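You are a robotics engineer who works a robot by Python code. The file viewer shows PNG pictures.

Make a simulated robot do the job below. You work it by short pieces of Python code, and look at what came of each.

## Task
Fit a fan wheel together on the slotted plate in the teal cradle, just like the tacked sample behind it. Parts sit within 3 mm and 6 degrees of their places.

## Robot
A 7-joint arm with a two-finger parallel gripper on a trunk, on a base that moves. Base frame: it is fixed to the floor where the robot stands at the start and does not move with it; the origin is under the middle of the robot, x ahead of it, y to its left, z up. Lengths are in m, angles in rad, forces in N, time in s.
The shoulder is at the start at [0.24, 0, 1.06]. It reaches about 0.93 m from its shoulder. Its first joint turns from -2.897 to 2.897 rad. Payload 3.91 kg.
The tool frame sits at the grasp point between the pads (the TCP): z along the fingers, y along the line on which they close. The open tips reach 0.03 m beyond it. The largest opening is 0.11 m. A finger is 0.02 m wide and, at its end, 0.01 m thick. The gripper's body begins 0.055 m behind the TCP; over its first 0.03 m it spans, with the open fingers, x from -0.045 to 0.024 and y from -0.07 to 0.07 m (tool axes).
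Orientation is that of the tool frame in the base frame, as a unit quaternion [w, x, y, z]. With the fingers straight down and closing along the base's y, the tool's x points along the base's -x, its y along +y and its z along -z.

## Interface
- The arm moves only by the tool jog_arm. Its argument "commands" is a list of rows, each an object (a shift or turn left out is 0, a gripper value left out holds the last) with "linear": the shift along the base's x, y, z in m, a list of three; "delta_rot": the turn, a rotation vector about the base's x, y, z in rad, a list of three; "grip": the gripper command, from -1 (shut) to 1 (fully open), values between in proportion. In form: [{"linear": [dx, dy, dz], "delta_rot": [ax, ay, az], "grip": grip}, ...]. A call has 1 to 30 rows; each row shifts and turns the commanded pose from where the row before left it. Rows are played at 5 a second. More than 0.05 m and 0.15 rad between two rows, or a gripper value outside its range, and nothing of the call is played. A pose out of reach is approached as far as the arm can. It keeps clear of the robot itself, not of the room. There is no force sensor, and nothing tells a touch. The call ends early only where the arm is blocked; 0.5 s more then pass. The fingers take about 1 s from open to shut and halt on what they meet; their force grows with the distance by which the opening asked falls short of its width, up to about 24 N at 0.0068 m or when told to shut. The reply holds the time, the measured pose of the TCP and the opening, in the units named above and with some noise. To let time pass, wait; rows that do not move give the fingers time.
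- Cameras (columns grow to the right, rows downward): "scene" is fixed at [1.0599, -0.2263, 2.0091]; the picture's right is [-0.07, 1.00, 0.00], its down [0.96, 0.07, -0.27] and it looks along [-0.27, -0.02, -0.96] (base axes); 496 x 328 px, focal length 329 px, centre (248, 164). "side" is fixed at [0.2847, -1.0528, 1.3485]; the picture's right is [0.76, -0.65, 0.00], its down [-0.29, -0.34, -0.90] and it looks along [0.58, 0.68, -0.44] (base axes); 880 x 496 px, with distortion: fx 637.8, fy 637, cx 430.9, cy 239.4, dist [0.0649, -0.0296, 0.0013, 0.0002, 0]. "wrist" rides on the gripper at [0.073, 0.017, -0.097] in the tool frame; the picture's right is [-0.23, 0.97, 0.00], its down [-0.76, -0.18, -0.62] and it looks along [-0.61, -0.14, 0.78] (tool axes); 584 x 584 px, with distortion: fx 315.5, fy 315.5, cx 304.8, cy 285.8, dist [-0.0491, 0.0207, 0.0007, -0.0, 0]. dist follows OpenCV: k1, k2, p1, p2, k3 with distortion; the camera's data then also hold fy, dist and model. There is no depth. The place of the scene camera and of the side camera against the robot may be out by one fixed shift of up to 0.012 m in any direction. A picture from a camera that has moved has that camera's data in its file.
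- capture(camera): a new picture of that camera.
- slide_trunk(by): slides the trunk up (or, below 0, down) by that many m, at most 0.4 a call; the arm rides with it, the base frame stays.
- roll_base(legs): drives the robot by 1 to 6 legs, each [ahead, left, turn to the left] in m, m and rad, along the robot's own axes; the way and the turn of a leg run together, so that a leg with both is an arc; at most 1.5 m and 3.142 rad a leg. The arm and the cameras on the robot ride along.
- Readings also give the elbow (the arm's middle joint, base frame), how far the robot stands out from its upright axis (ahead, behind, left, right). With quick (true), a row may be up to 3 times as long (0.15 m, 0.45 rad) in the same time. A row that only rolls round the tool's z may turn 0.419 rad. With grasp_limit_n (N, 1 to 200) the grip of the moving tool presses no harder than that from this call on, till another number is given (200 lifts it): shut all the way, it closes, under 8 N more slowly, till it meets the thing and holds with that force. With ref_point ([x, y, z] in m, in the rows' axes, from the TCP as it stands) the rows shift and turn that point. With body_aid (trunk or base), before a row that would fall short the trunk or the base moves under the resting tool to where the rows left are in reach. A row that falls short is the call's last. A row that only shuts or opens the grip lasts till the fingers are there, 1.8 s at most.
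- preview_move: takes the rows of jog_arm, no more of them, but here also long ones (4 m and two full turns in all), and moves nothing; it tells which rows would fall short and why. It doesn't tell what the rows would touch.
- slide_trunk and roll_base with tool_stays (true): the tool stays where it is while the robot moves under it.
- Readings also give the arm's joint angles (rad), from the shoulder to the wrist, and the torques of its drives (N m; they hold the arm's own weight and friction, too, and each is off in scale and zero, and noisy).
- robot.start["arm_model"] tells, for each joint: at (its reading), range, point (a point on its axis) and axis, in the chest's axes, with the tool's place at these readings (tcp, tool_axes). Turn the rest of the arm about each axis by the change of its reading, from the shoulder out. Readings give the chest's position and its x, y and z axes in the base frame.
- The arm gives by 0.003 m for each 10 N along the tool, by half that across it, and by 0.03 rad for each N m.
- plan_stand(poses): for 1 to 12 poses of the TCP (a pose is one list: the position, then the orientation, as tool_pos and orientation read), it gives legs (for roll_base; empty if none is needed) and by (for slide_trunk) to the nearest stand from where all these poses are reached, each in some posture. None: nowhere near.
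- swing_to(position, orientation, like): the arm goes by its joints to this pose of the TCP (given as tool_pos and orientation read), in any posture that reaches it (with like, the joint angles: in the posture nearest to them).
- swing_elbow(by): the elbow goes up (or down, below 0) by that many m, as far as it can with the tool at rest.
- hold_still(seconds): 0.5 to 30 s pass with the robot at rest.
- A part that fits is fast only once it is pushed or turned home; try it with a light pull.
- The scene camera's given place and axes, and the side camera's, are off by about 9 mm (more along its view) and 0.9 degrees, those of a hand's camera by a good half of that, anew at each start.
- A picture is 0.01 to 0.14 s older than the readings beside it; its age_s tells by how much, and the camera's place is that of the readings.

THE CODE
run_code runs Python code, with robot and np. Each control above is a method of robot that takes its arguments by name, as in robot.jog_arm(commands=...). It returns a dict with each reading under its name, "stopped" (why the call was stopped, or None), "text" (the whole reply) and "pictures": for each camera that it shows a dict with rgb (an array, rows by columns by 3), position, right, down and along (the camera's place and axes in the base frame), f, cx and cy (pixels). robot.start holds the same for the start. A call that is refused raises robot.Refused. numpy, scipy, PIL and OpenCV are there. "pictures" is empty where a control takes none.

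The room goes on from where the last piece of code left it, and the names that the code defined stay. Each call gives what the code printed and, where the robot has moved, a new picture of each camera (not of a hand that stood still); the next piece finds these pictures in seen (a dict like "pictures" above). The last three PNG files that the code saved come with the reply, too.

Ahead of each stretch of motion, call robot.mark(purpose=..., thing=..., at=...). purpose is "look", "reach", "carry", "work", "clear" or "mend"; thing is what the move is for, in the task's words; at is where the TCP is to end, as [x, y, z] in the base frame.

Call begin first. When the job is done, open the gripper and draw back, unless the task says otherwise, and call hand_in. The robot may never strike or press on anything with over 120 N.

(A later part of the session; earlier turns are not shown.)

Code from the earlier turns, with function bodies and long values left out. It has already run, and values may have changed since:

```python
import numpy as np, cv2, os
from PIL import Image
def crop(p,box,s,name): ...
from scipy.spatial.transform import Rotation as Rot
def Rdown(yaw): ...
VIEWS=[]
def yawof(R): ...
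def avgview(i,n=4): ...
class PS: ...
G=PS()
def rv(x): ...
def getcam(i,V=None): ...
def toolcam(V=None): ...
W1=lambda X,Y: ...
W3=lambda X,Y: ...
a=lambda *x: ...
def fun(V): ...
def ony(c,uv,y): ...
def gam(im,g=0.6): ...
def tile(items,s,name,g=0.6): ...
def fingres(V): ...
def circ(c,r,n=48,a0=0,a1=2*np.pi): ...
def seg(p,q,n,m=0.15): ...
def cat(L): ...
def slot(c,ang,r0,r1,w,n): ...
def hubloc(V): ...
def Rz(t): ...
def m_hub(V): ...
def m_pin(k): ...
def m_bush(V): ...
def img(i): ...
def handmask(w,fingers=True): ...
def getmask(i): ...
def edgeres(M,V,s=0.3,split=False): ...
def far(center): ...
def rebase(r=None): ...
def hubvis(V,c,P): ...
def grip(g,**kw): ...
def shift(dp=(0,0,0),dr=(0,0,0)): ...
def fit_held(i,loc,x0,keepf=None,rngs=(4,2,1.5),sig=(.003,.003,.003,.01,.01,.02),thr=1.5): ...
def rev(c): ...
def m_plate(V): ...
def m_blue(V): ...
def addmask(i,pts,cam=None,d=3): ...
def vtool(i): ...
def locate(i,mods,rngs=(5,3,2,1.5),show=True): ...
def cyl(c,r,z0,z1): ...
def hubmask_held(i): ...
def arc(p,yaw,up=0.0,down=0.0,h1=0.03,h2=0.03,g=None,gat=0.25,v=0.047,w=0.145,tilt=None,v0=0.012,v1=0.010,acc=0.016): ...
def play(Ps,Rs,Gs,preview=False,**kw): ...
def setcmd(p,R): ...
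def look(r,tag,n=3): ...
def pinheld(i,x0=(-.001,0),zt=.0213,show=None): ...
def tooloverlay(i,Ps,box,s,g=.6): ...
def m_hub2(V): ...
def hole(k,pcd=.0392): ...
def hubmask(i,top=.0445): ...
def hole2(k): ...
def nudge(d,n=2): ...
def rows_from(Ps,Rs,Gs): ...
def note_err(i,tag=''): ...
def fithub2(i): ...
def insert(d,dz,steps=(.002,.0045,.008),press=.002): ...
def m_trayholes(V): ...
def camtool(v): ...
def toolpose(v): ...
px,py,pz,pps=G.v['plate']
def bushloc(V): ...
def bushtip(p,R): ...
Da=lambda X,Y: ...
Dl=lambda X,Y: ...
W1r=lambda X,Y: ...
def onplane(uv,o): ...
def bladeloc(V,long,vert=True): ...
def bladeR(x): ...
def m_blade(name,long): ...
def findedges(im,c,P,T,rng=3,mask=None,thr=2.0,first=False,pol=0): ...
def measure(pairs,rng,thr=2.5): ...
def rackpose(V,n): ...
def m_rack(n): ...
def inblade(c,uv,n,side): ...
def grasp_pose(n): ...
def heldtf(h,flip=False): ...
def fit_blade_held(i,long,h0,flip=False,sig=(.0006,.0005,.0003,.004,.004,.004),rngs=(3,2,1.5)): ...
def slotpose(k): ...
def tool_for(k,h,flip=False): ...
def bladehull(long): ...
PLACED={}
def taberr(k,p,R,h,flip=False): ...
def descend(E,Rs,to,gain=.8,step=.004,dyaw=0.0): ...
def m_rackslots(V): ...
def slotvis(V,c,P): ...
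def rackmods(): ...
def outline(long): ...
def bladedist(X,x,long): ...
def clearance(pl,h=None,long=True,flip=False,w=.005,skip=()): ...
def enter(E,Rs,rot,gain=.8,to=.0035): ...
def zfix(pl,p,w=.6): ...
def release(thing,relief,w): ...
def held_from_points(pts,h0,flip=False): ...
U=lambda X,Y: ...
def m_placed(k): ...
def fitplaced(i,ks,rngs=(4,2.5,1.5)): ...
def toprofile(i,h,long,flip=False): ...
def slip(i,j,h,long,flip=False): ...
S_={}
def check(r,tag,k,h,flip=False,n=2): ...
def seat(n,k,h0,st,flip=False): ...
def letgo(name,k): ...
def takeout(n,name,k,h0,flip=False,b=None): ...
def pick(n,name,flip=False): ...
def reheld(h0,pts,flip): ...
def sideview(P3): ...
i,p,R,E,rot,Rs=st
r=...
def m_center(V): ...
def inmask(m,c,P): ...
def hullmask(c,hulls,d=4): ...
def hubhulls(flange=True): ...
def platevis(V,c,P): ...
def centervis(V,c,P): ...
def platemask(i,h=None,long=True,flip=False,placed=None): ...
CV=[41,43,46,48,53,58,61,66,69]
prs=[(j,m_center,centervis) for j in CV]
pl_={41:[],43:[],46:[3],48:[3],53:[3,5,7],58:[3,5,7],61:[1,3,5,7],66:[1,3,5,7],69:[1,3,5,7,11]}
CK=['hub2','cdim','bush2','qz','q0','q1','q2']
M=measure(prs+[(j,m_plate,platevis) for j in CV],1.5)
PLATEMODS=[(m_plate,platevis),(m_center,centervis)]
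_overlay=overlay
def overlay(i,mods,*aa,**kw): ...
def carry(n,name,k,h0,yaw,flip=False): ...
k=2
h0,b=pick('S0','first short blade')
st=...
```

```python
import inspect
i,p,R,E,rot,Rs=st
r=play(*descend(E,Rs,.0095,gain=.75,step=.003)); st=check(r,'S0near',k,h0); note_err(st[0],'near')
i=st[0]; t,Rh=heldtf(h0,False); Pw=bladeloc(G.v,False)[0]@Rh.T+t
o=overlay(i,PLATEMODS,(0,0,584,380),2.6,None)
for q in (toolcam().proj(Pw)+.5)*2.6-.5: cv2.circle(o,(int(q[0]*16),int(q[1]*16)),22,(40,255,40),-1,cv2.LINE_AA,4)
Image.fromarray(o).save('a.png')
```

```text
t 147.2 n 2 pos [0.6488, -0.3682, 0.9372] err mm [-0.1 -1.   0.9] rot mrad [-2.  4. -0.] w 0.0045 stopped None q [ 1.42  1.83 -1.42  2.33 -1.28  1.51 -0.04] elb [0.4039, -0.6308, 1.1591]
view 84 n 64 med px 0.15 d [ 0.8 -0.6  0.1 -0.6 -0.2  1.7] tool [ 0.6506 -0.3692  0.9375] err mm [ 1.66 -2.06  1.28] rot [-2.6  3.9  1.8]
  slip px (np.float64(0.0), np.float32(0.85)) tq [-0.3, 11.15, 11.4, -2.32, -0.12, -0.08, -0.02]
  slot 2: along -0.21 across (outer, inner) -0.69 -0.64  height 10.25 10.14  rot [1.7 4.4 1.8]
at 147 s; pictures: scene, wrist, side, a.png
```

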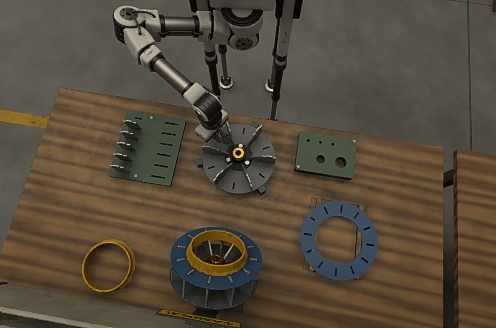

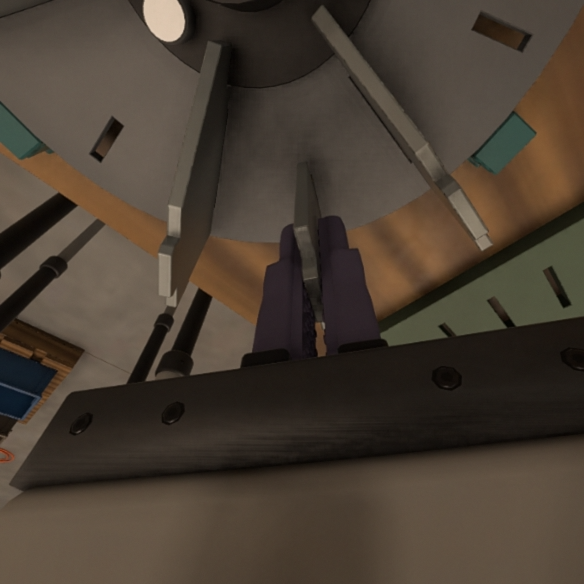

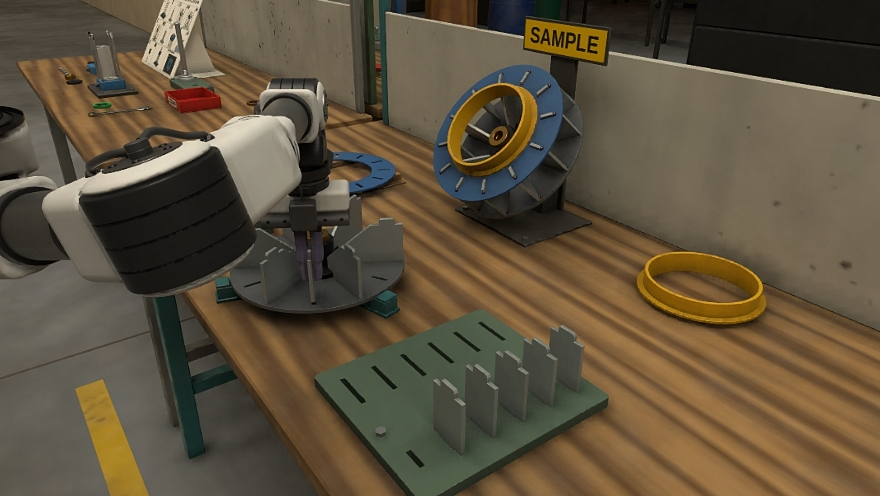

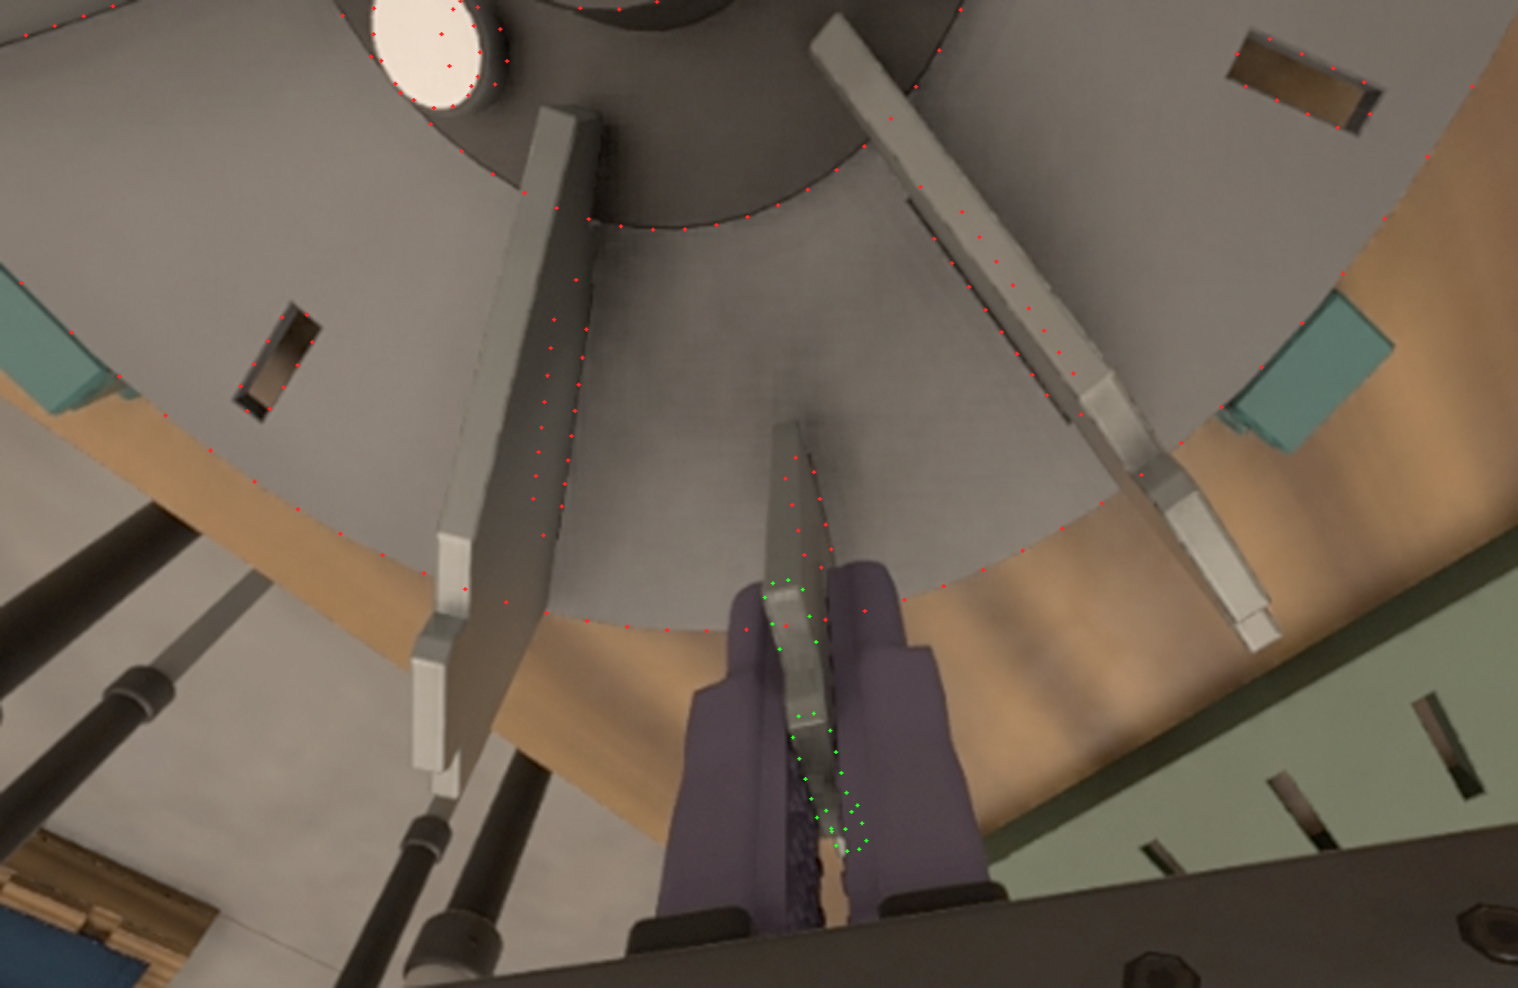

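```python
st,ok=seat('S0',k,h0,st); print(ok)
crop(seen['side'],(200,160,440,330),5,'a.png')
```

```text
t 148.2 n 3 pos [0.6499, -0.3685, 0.9308] err mm [ 1.2 -1.7  0.5] rot mrad [-3. -4. -0.] w 0.0045 stopped None q [ 1.42  1.82 -1.44  2.34 -1.3   1.5  -0.03] elb [0.4046, -0.6329, 1.152]
view 85 n 64 med px 0.12 d [-0.7 -0.2  0.2 -0.3  1.1  0. ] tool [ 0.6498 -0.3684  0.931 ] err mm [ 1.18 -1.61  0.69] rot [-2.6 -0.4  0.8]
  slip px (np.float64(0.0), np.float32(0.83)) tq [1.02, 10.56, 10.55, -1.61, 0.24, 0.33, -0.08]
  slot 2: along 0.17 across (outer, inner) 0.20 0.22  height 3.71 3.67  rot [-1.8  1.9  0.8]
t 148.7 n 2 pos [0.6487, -0.3685, 0.9281] err mm [ 0.  -1.6  3.8] rot mrad [-3. -4. -0.] w 0.0045 stopped None q [ 1.42  1.82 -1.44  2.34 -1.31  1.49 -0.03] elb [0.4044, -0.6312, 1.1521]
view 86 n 62 med px 0.13 d [0.6 0.1 0.2 0.5 0.2 1.6] tool [ 0.6496 -0.3684  0.9273] err mm [ 0.93 -1.49  3.06] rot [-2.1 -3.2  1.1]
  slip px (np.float64(0.0), np.float32(0.87)) tq [0.89, 10.68, 8.42, -1.14, 0.32, 0.19, -0.09]
  slot 2: along 0.16 across (outer, inner) 0.25 0.28  height -0.01 -0.01  rot [-3.8 -0.1  1.1]
True
at 149 s; pictures: scene, wrist, side, a.png
```

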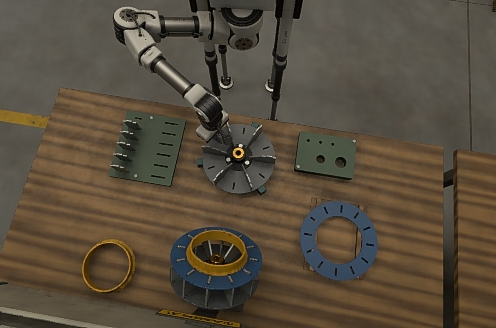

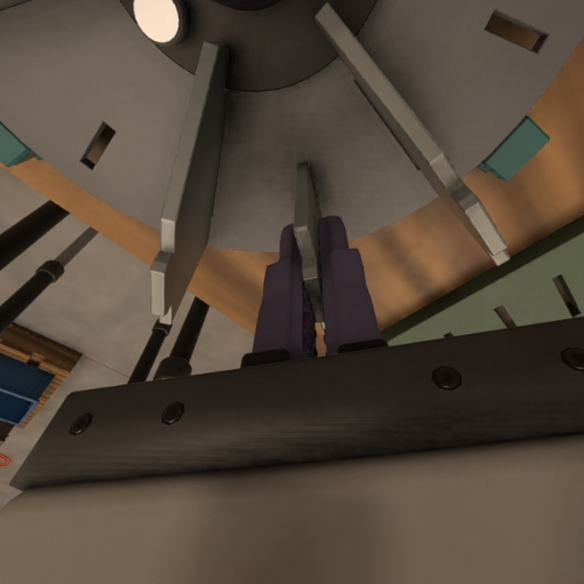

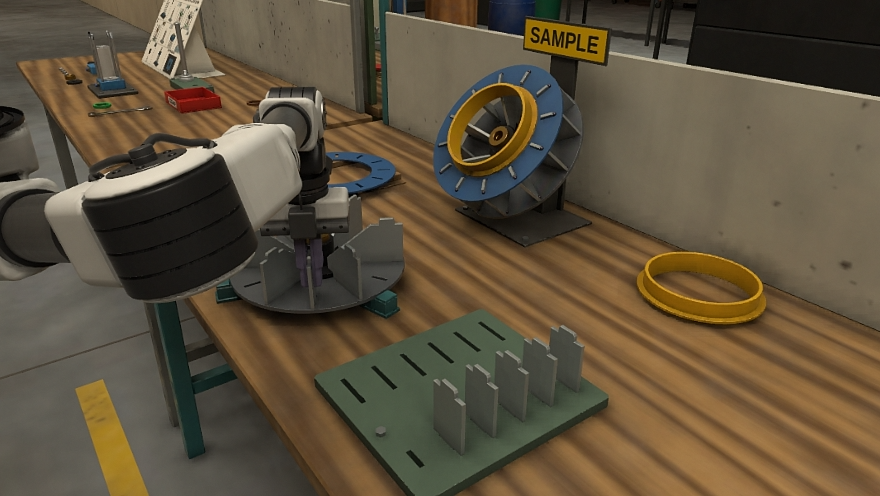

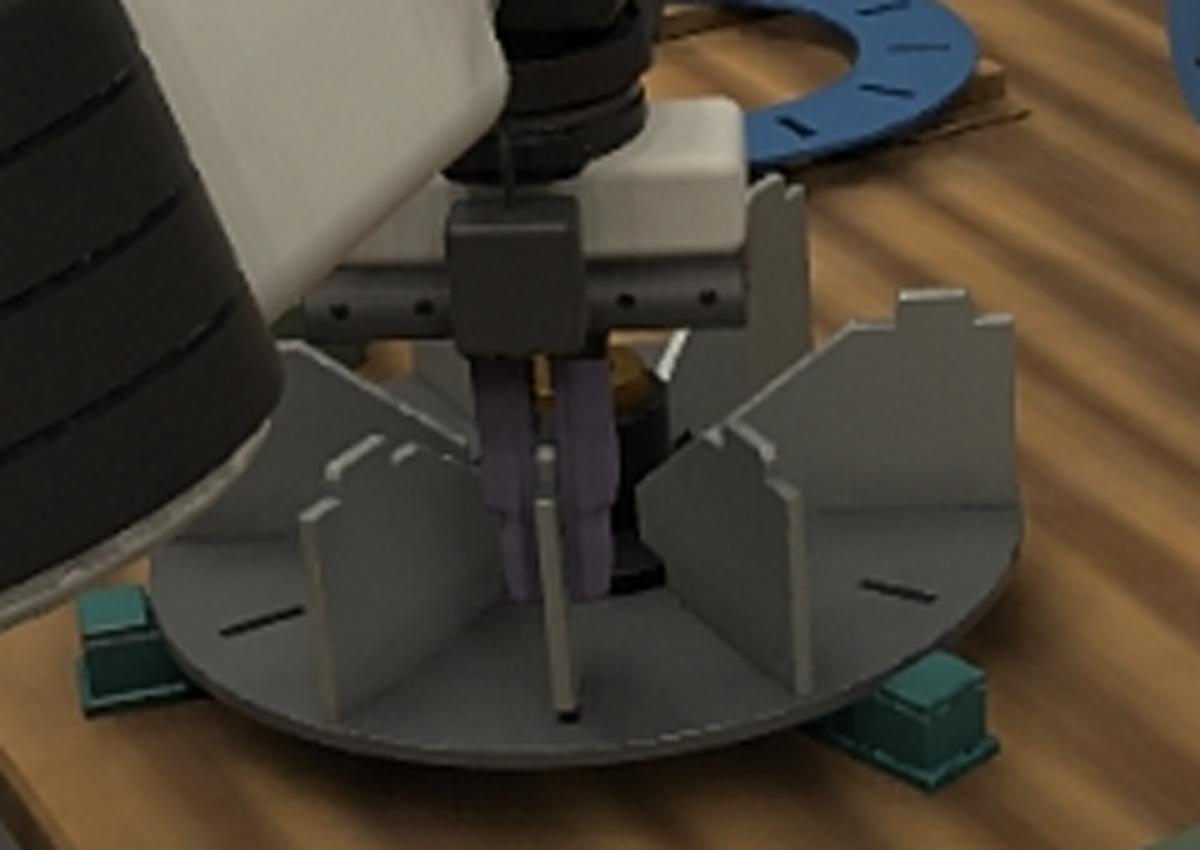

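```python
letgo('first short blade',2)
crop(seen['side'] if False else robot.capture(camera='side')['pictures']['side'],(200,160,440,330),5,'a.png')
```

```text
grip t 149.5 w 0.0216 pos [0.6462, -0.3686, 0.9258] None
view 87 n 58 med px 0.09 d [ 0.8  0.2 -0.9 -0.2 -1.   1.4] tool [ 0.6486 -0.3685  0.9245] err mm [-0.07 -1.52  0.19] rot [-1.3  3.9  1.4]
blade 2 [-1.   0.1 -0.8 -7.3 -0.7  1.2] 18
at 150 s; pictures: scene, wrist, side, c.png, a.png
```

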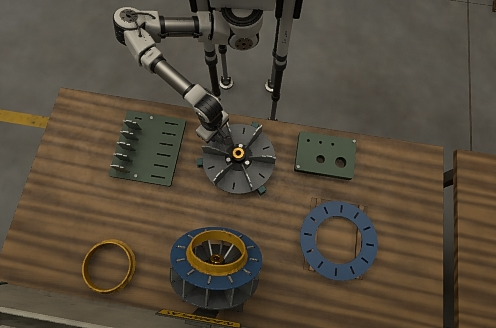

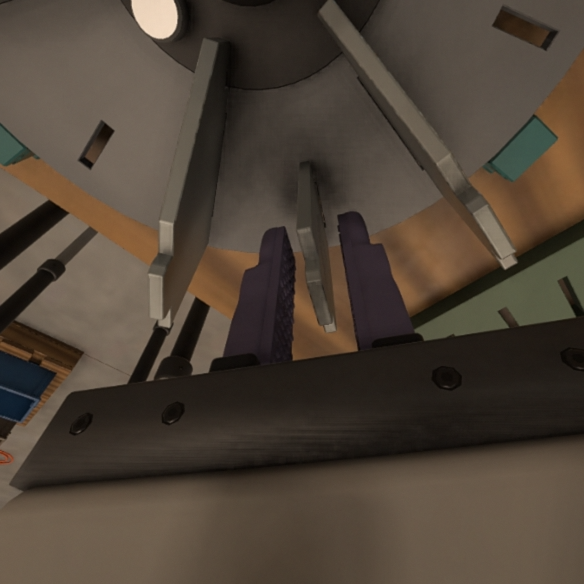

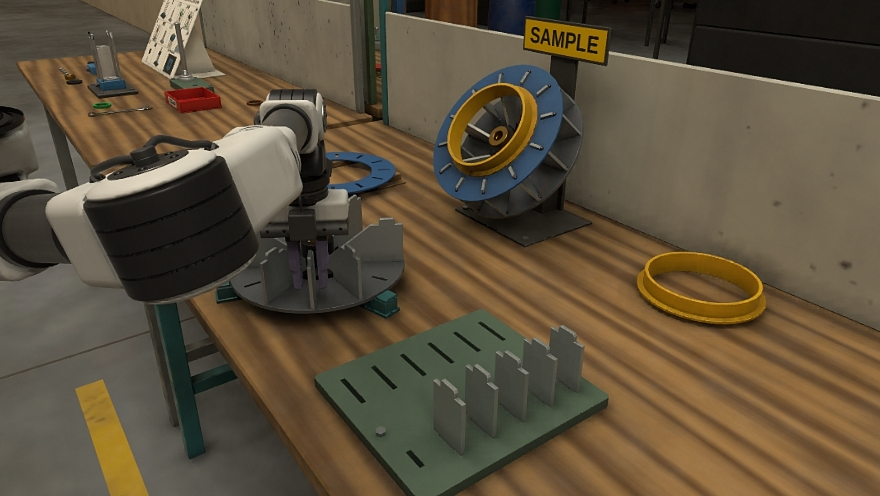

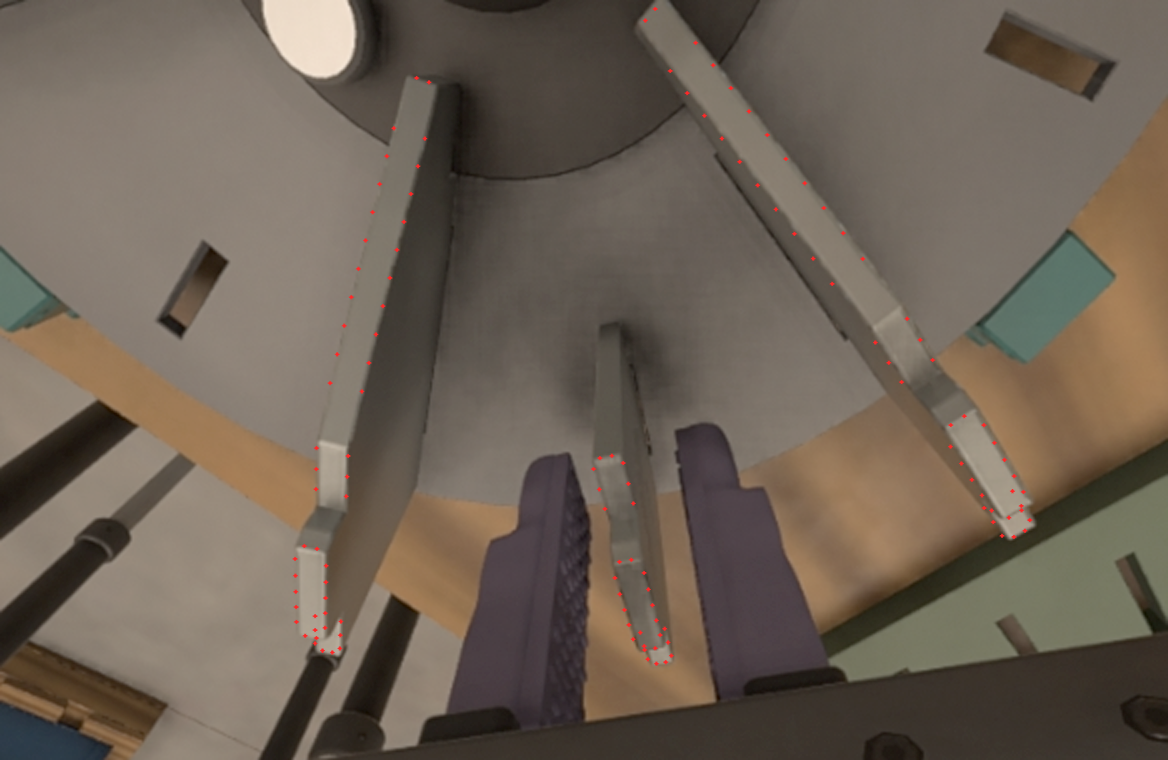

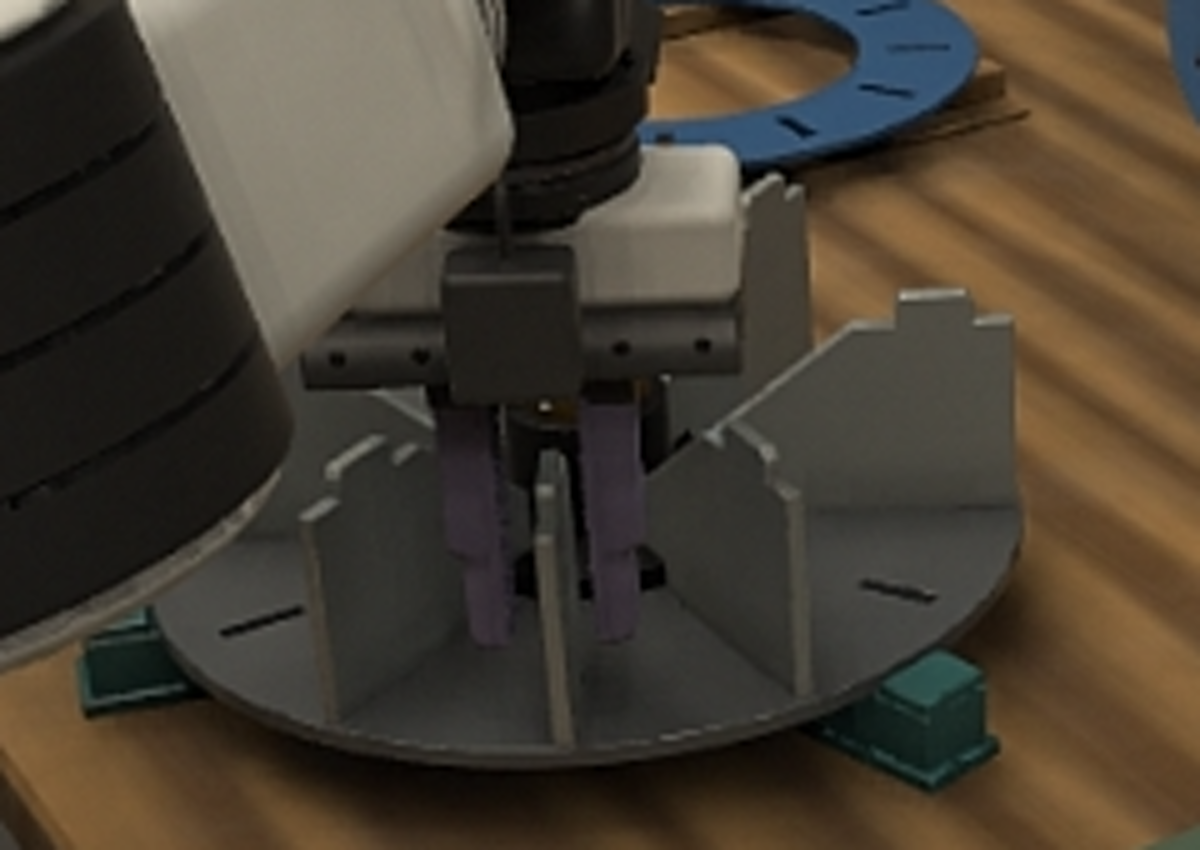

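```python
k=4; name='second short blade'; st=None
h0,b=pick('S1',name)
if abs(b[1])<.0025 and takeout('S1',name,k,h0,b=b): st=carry('S1',name,k,h0,np.radians(-65))
```

```text
up 0.06 clear [(np.float64(6.4), '2'), (np.float64(13.9), 'S1'), (np.float64(19.0), '1')] rows 10
t 152.0 n 10 pos [0.6247, -0.6819, 0.969] err mm [ 1.6 -3.2  0.9] rot mrad [3. 3. 3.] w 0.0216 stopped None q [ 1.81  1.74 -1.41  1.78 -1.37  1.69 -1.48] elb [0.2677, -0.6475, 1.1254]
view 88 n 93 med px 0.29 d [ 0.4 -0.9  0.3 -1.3 -0.7 -5. ] tool [ 0.6251 -0.6824  0.9695] err mm [ 2.02 -3.63  1.37] rot [ 1.9  1.8 -2.2]
t 153.5 n 6 pos [0.6224, -0.6785, 0.9105] err mm [-0.1 -0.9  0.8] rot mrad [2. 4. 1.] w 0.0216 stopped None q [ 1.83  1.66 -1.5   1.84 -1.46  1.62 -1.46] elb [0.2667, -0.6494, 1.0989]
view 89 n 72 med px 0.41 d [-0.8 -0.1  1.7 -1.7 -1.1  0.5] tool [ 0.6221 -0.6786  0.9119] err mm [-0.36 -0.94  2.19] rot [0.8 3.3 2.3]
blade in tool [-0.1   1.17 58.77] [-3.3 -0.5  2.3]
t 154.8 n 4 pos [0.6244, -0.6773, 0.911] err mm [1.  0.4 1.3] rot mrad [0. 3. 1.] w 0.0048 stopped None q [ 1.82  1.67 -1.5   1.83 -1.46  1.62 -1.46] elb [0.265, -0.6492, 1.0964]
view 90 n 52 med px 0.35 d [-0.7 -1.2  0.1  0.2 -0.2 -0.5] tool [ 0.6235 -0.6783  0.9108] err mm [ 0.12 -0.62  1.07] rot [1.9 2.9 0.7]
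  now in tool [-0.51 -0.18 57.65] [-3.  -1.6  0.7]
t 156.3 n 5 pos [0.625, -0.678, 0.9356] err mm [ 1.6 -0.3 -0.1] rot mrad [0. 3. 1.] w 0.0048 stopped None q [ 1.82  1.7  -1.46  1.82 -1.42  1.65 -1.47] elb [0.2682, -0.6469, 1.1098]
  slip px (np.float64(0.0), np.float32(0.93)) tq [0.64, 14.76, 14.21, -1.54, -0.14, -0.06, -0.04]
up 0.03 clear [(np.float64(18.8), 'S2'), (np.float64(21.0), '3'), (np.float64(27.1), '5')] rows 12
t 159.1 n 12 pos [0.7561, -0.3766, 0.941] err mm [-0.8 -0.6  0. ] rot mrad [-3.  5. -0.] w 0.0048 stopped None q [ 1.2   1.78 -1.48  1.98 -1.34  1.57 -1.21] elb [0.4812, -0.61, 1.1382]
view 92 n 64 med px 0.14 d [-0.1 -0.8  0.4 -0.4  0.9 -0.2] tool [ 0.7569 -0.3769  0.941 ] err mm [-0.04 -0.9  -0.03] rot [-1.8  5.8 -1.5]
  slip px (np.float64(-0.25), np.float32(0.83))
  slot 4: along -0.75 across (outer, inner) 0.78 0.74  height 14.46 14.48  rot [ 6.  -0.8 -1.5]
at 159 s; pictures: scene, wrist, side, b.png, a.png
```

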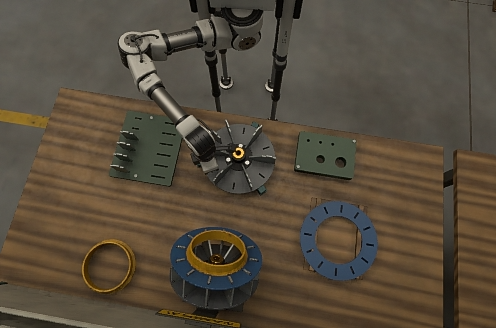

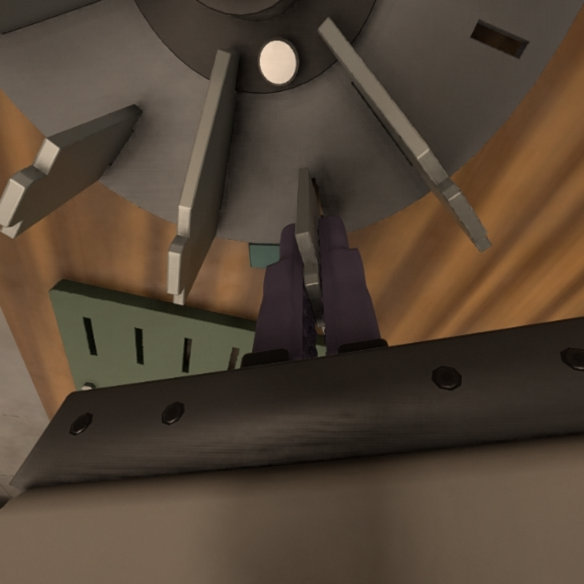

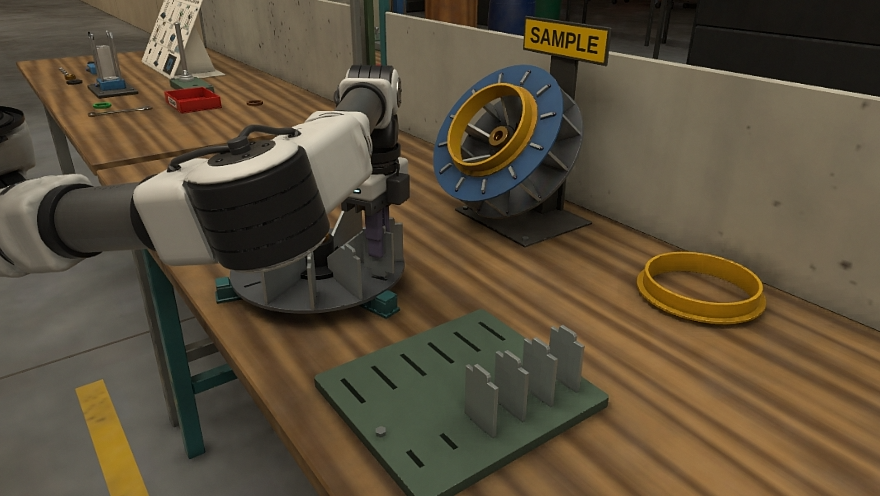

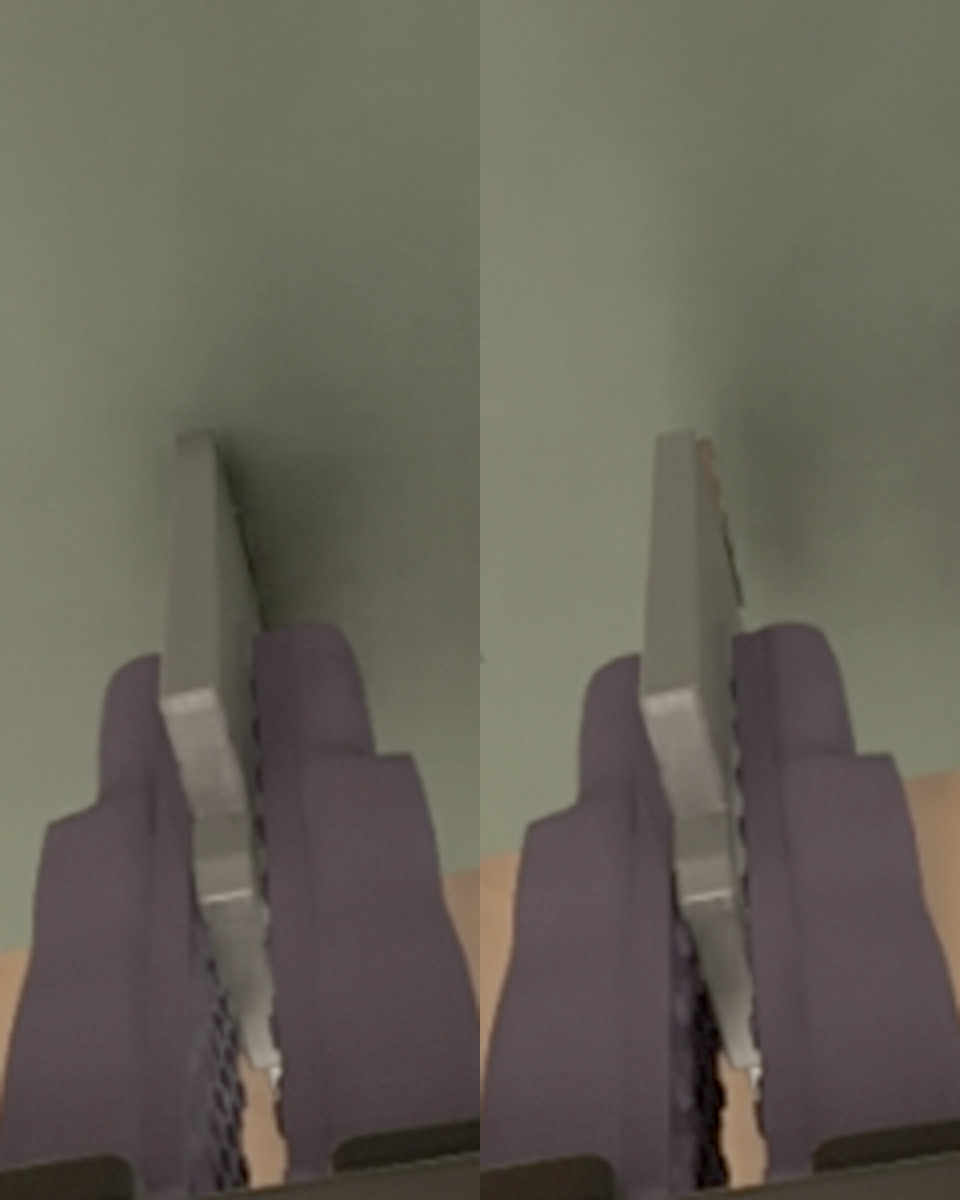

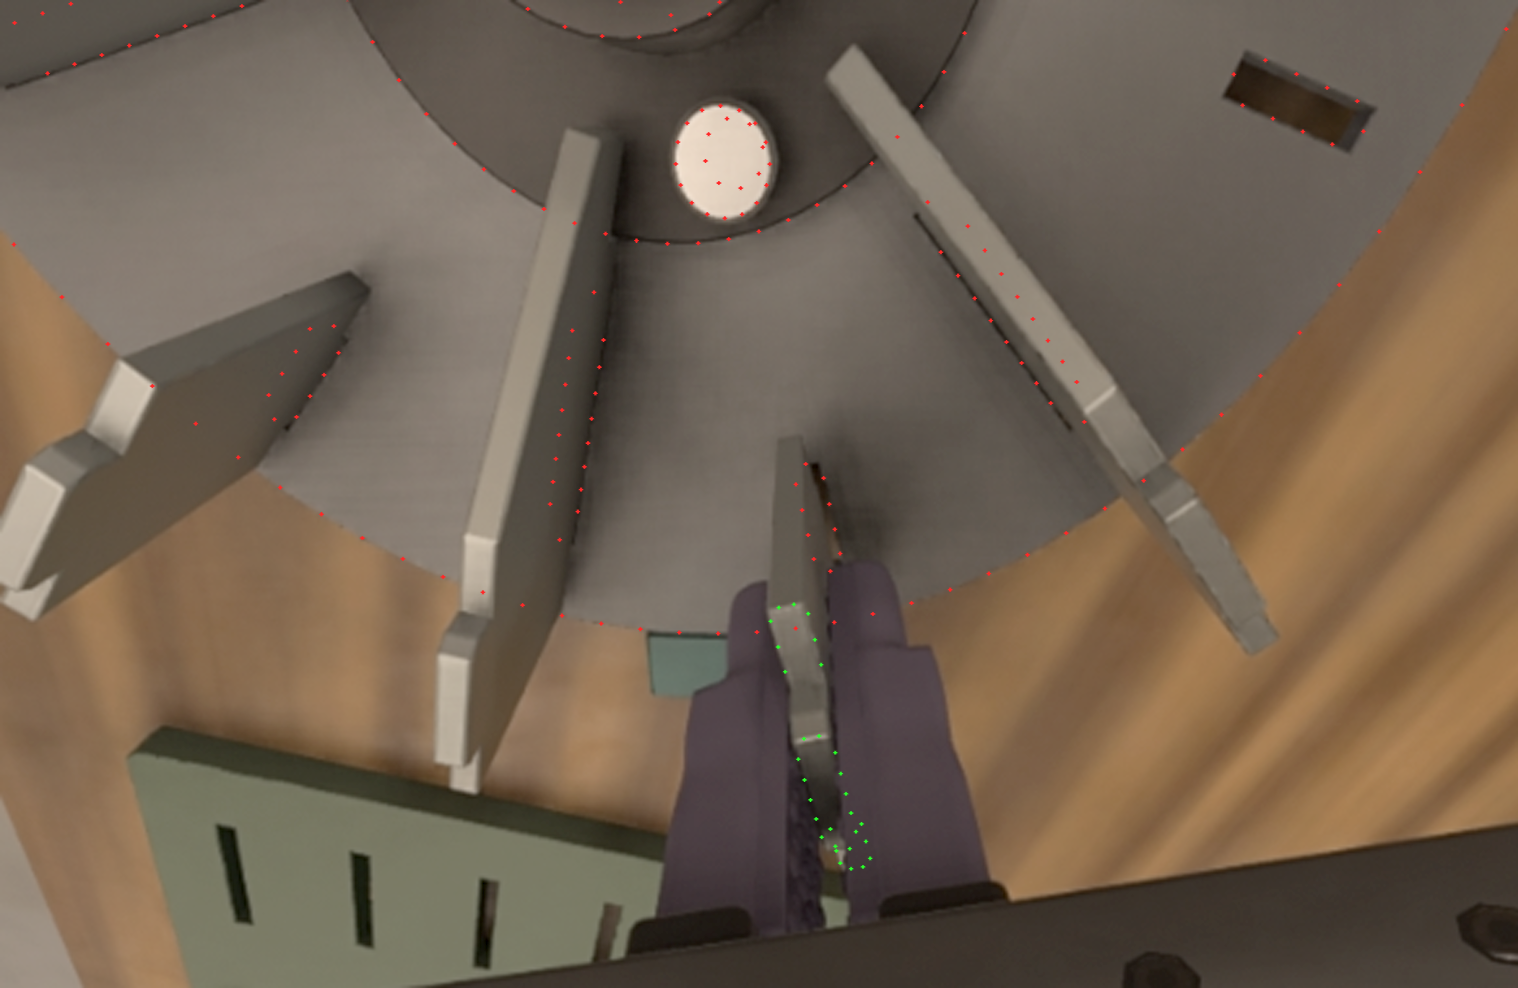

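```python
st,ok=seat('S1',k,h0,st); print(ok)
if ok: letgo(name,k)
```

```text
t 160.2 n 4 pos [0.7578, -0.3746, 0.9297] err mm [ 0.6  0.7 -0.3] rot mrad [-2.  2. -0.] w 0.0048 stopped None q [ 1.19  1.77 -1.5   1.98 -1.36  1.56 -1.2 ] elb [0.4814, -0.608, 1.1324]
view 93 n 63 med px 0.11 d [-1.4 -1.2  0.1  0.7  0.7 -0.5] tool [ 0.7571 -0.3762  0.9298] err mm [-0.07 -0.88 -0.24] rot [-1.3  3.  -1. ]
  slip px (np.float64(0.0), np.float32(0.87)) tq [-0.36, 14.28, 14.4, -2.07, -0.03, -0.15, -0.08]
  slot 4: along -0.28 across (outer, inner) 0.14 0.11  height 3.27 3.27  rot [ 3.3 -0.1 -1. ]
t 161.1 n 2 pos [0.7571, -0.3754, 0.927] err mm [-0.1 -0.2  3.2] rot mrad [ 0. -2. -0.] w 0.0048 stopped None q [ 1.2   1.76 -1.5   1.99 -1.37  1.55 -1.2 ] elb [0.4817, -0.6095, 1.1314]
view 94 n 60 med px 0.11 d [-0.4 -0.4 -0.5  0.6  0.6 -0.4] tool [ 0.7569 -0.3764  0.9265] err mm [-0.28 -1.24  2.72] rot [ 0.3 -0.7 -1.3]
  slip px (np.float64(0.0), np.float32(0.86)) tq [-0.52, 13.05, 10.68, -1.38, -0.12, 0.17, -0.05]
  slot 4: along -0.38 across (outer, inner) 0.19 0.16  height 0.01 0.01  rot [-0.8 -0.  -1.3]
True
grip t 161.8 w 0.0216 pos [0.7567, -0.3766, 0.9227] None
view 95 n 56 med px 0.12 d [ 0.1 -0.3 -0.1  0.6  0.7 -0.3] tool [ 0.7571 -0.3766  0.9234] err mm [-0.1  -1.46 -0.41] rot [ 1.   0.6 -1.2]
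blade 4 [ -1.1  -0.2  -0.6  -9.6   4.3 -11.2] 26
at 162 s; pictures: scene, wrist, side, c.png
```

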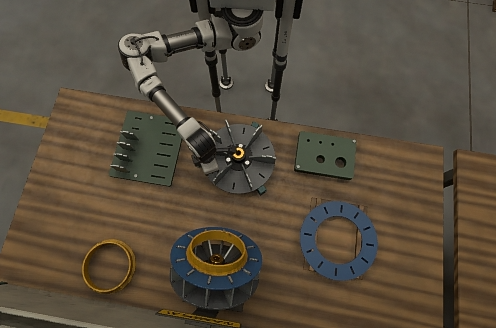

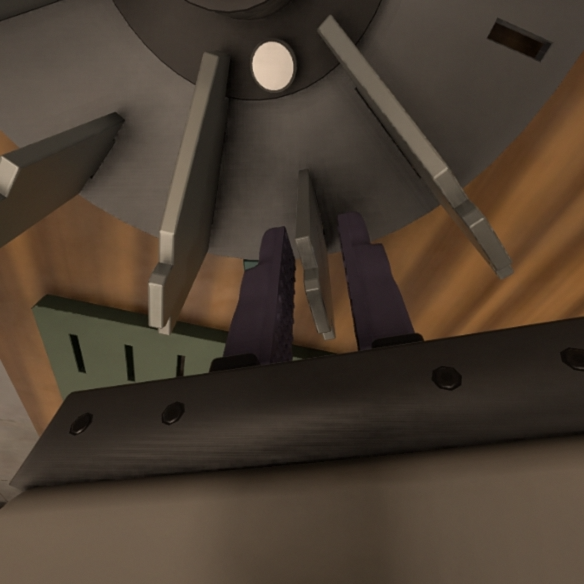

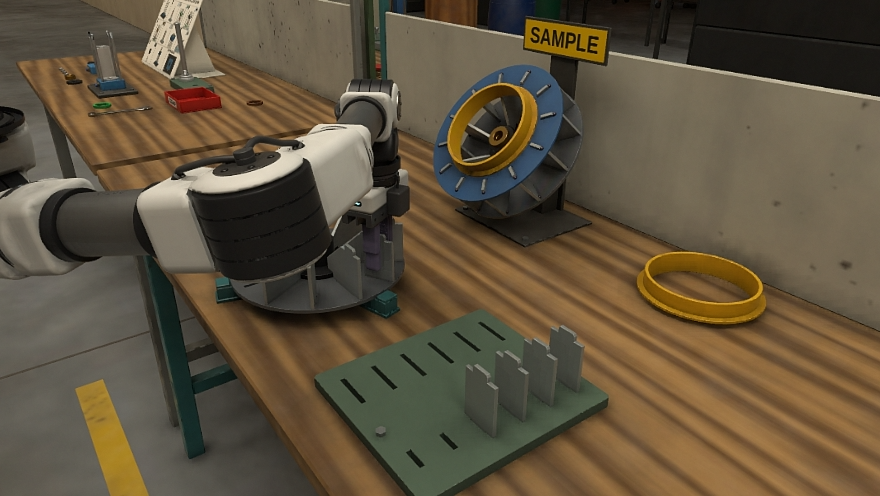

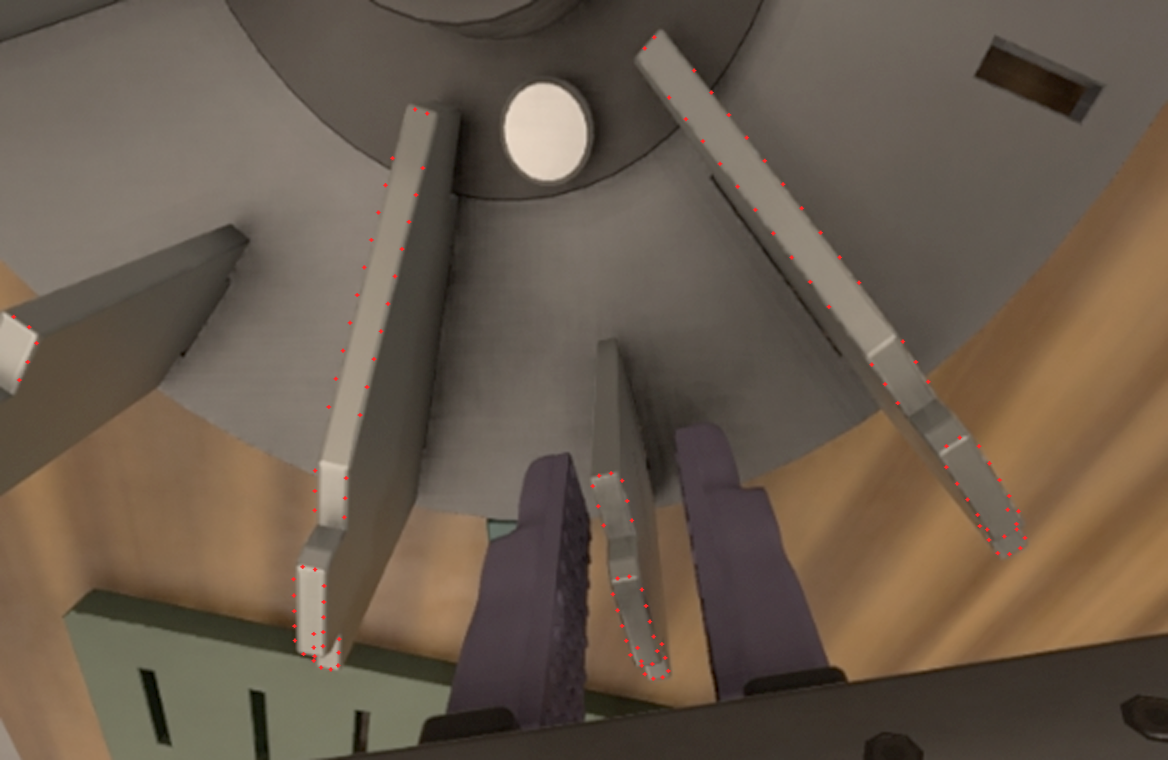

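```python
k=6; name='third short blade'; st=None
h0,b=pick('S2',name)
if abs(b[1])<.0025 and takeout('S2',name,k,h0,b=b): st=carry('S2',name,k,h0,np.radians(-5))
```

```text
up 0.075 clear [(np.float64(7.4), '4'), (np.float64(13.9), 'S2'), (np.float64(18.9), '5')] rows 11
t 164.5 n 11 pos [0.6593, -0.6831, 0.9723] err mm [-5.6 -0.6  4.2] rot mrad [-4.  2.  1.] w 0.0216 stopped None q [ 1.71  1.76 -1.44  1.7  -1.37  1.68 -1.48] elb [0.3025, -0.6515, 1.128]
view 96 n 110 med px 0.35 d [0.6 0.1 0.  0.  1.  0.8] tool [ 0.6608 -0.683   0.9719] err mm [-4.14 -0.45  3.77] rot [-3.7  2.9  2.3]
t 166.0 n 6 pos [0.6649, -0.6827, 0.91] err mm [-1.3 -0.3  1. ] rot mrad [-1.  4.  1.] w 0.0216 stopped None q [ 1.71  1.68 -1.53  1.72 -1.46  1.6  -1.47] elb [0.3053, -0.6534, 1.1004]
view 97 n 73 med px 0.53 d [ 1.1 -0.6  1.  -1.4  2.8  1. ] tool [ 0.6661 -0.6839  0.9107] err mm [-0.12 -1.53  1.67] rot [-2.7  7.3  2.3]
blade in tool [ 1.49 -0.84 57.54] [-7.   3.4  2.3]
grip t 167.0 w 0.0048 pos [0.6649, -0.6827, 0.9102] None
t 168.4 n 5 pos [0.6671, -0.6835, 0.9363] err mm [ 0.9 -1.1  1.3] rot mrad [-1.  1.  1.] w 0.0048 stopped None q [ 1.7   1.71 -1.49  1.7  -1.42  1.63 -1.47] elb [0.3074, -0.6506, 1.112]
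  slip px (np.float64(-0.25), np.float32(0.94)) tq [-0.13, 16.86, 14.7, -1.16, -0.12, -0.05, -0.05]
up 0.055 clear [(np.float64(14.6), '5'), (np.float64(17.8), 'S3'), (np.float64(21.1), '4')] rows 16
t 172.0 n 16 pos [0.8183, -0.2901, 0.9403] err mm [-1.3 -0.3 -0.6] rot mrad [-6. -4. -1.] w 0.0048 stopped None q [ 0.9   1.71 -1.47  1.79 -1.42  1.64 -2.14] elb [0.5688, -0.5484, 1.115]
view 100 n 56 med px 0.16 d [ 0.4  0.2  1.7 -0.1  0.9 -0.7] tool [ 0.819  -0.2906  0.942 ] err mm [-0.61 -0.77  1.14] rot [-5.7 -2.5 -0.5]
  slip px (np.float64(0.0), np.float32(0.88))
  slot 6: along 0.37 across (outer, inner) 1.15 1.13  height 15.67 15.60  rot [ 5.5  3.  -0.5]
at 172 s; pictures: scene, wrist, side, b.png, a.png
```

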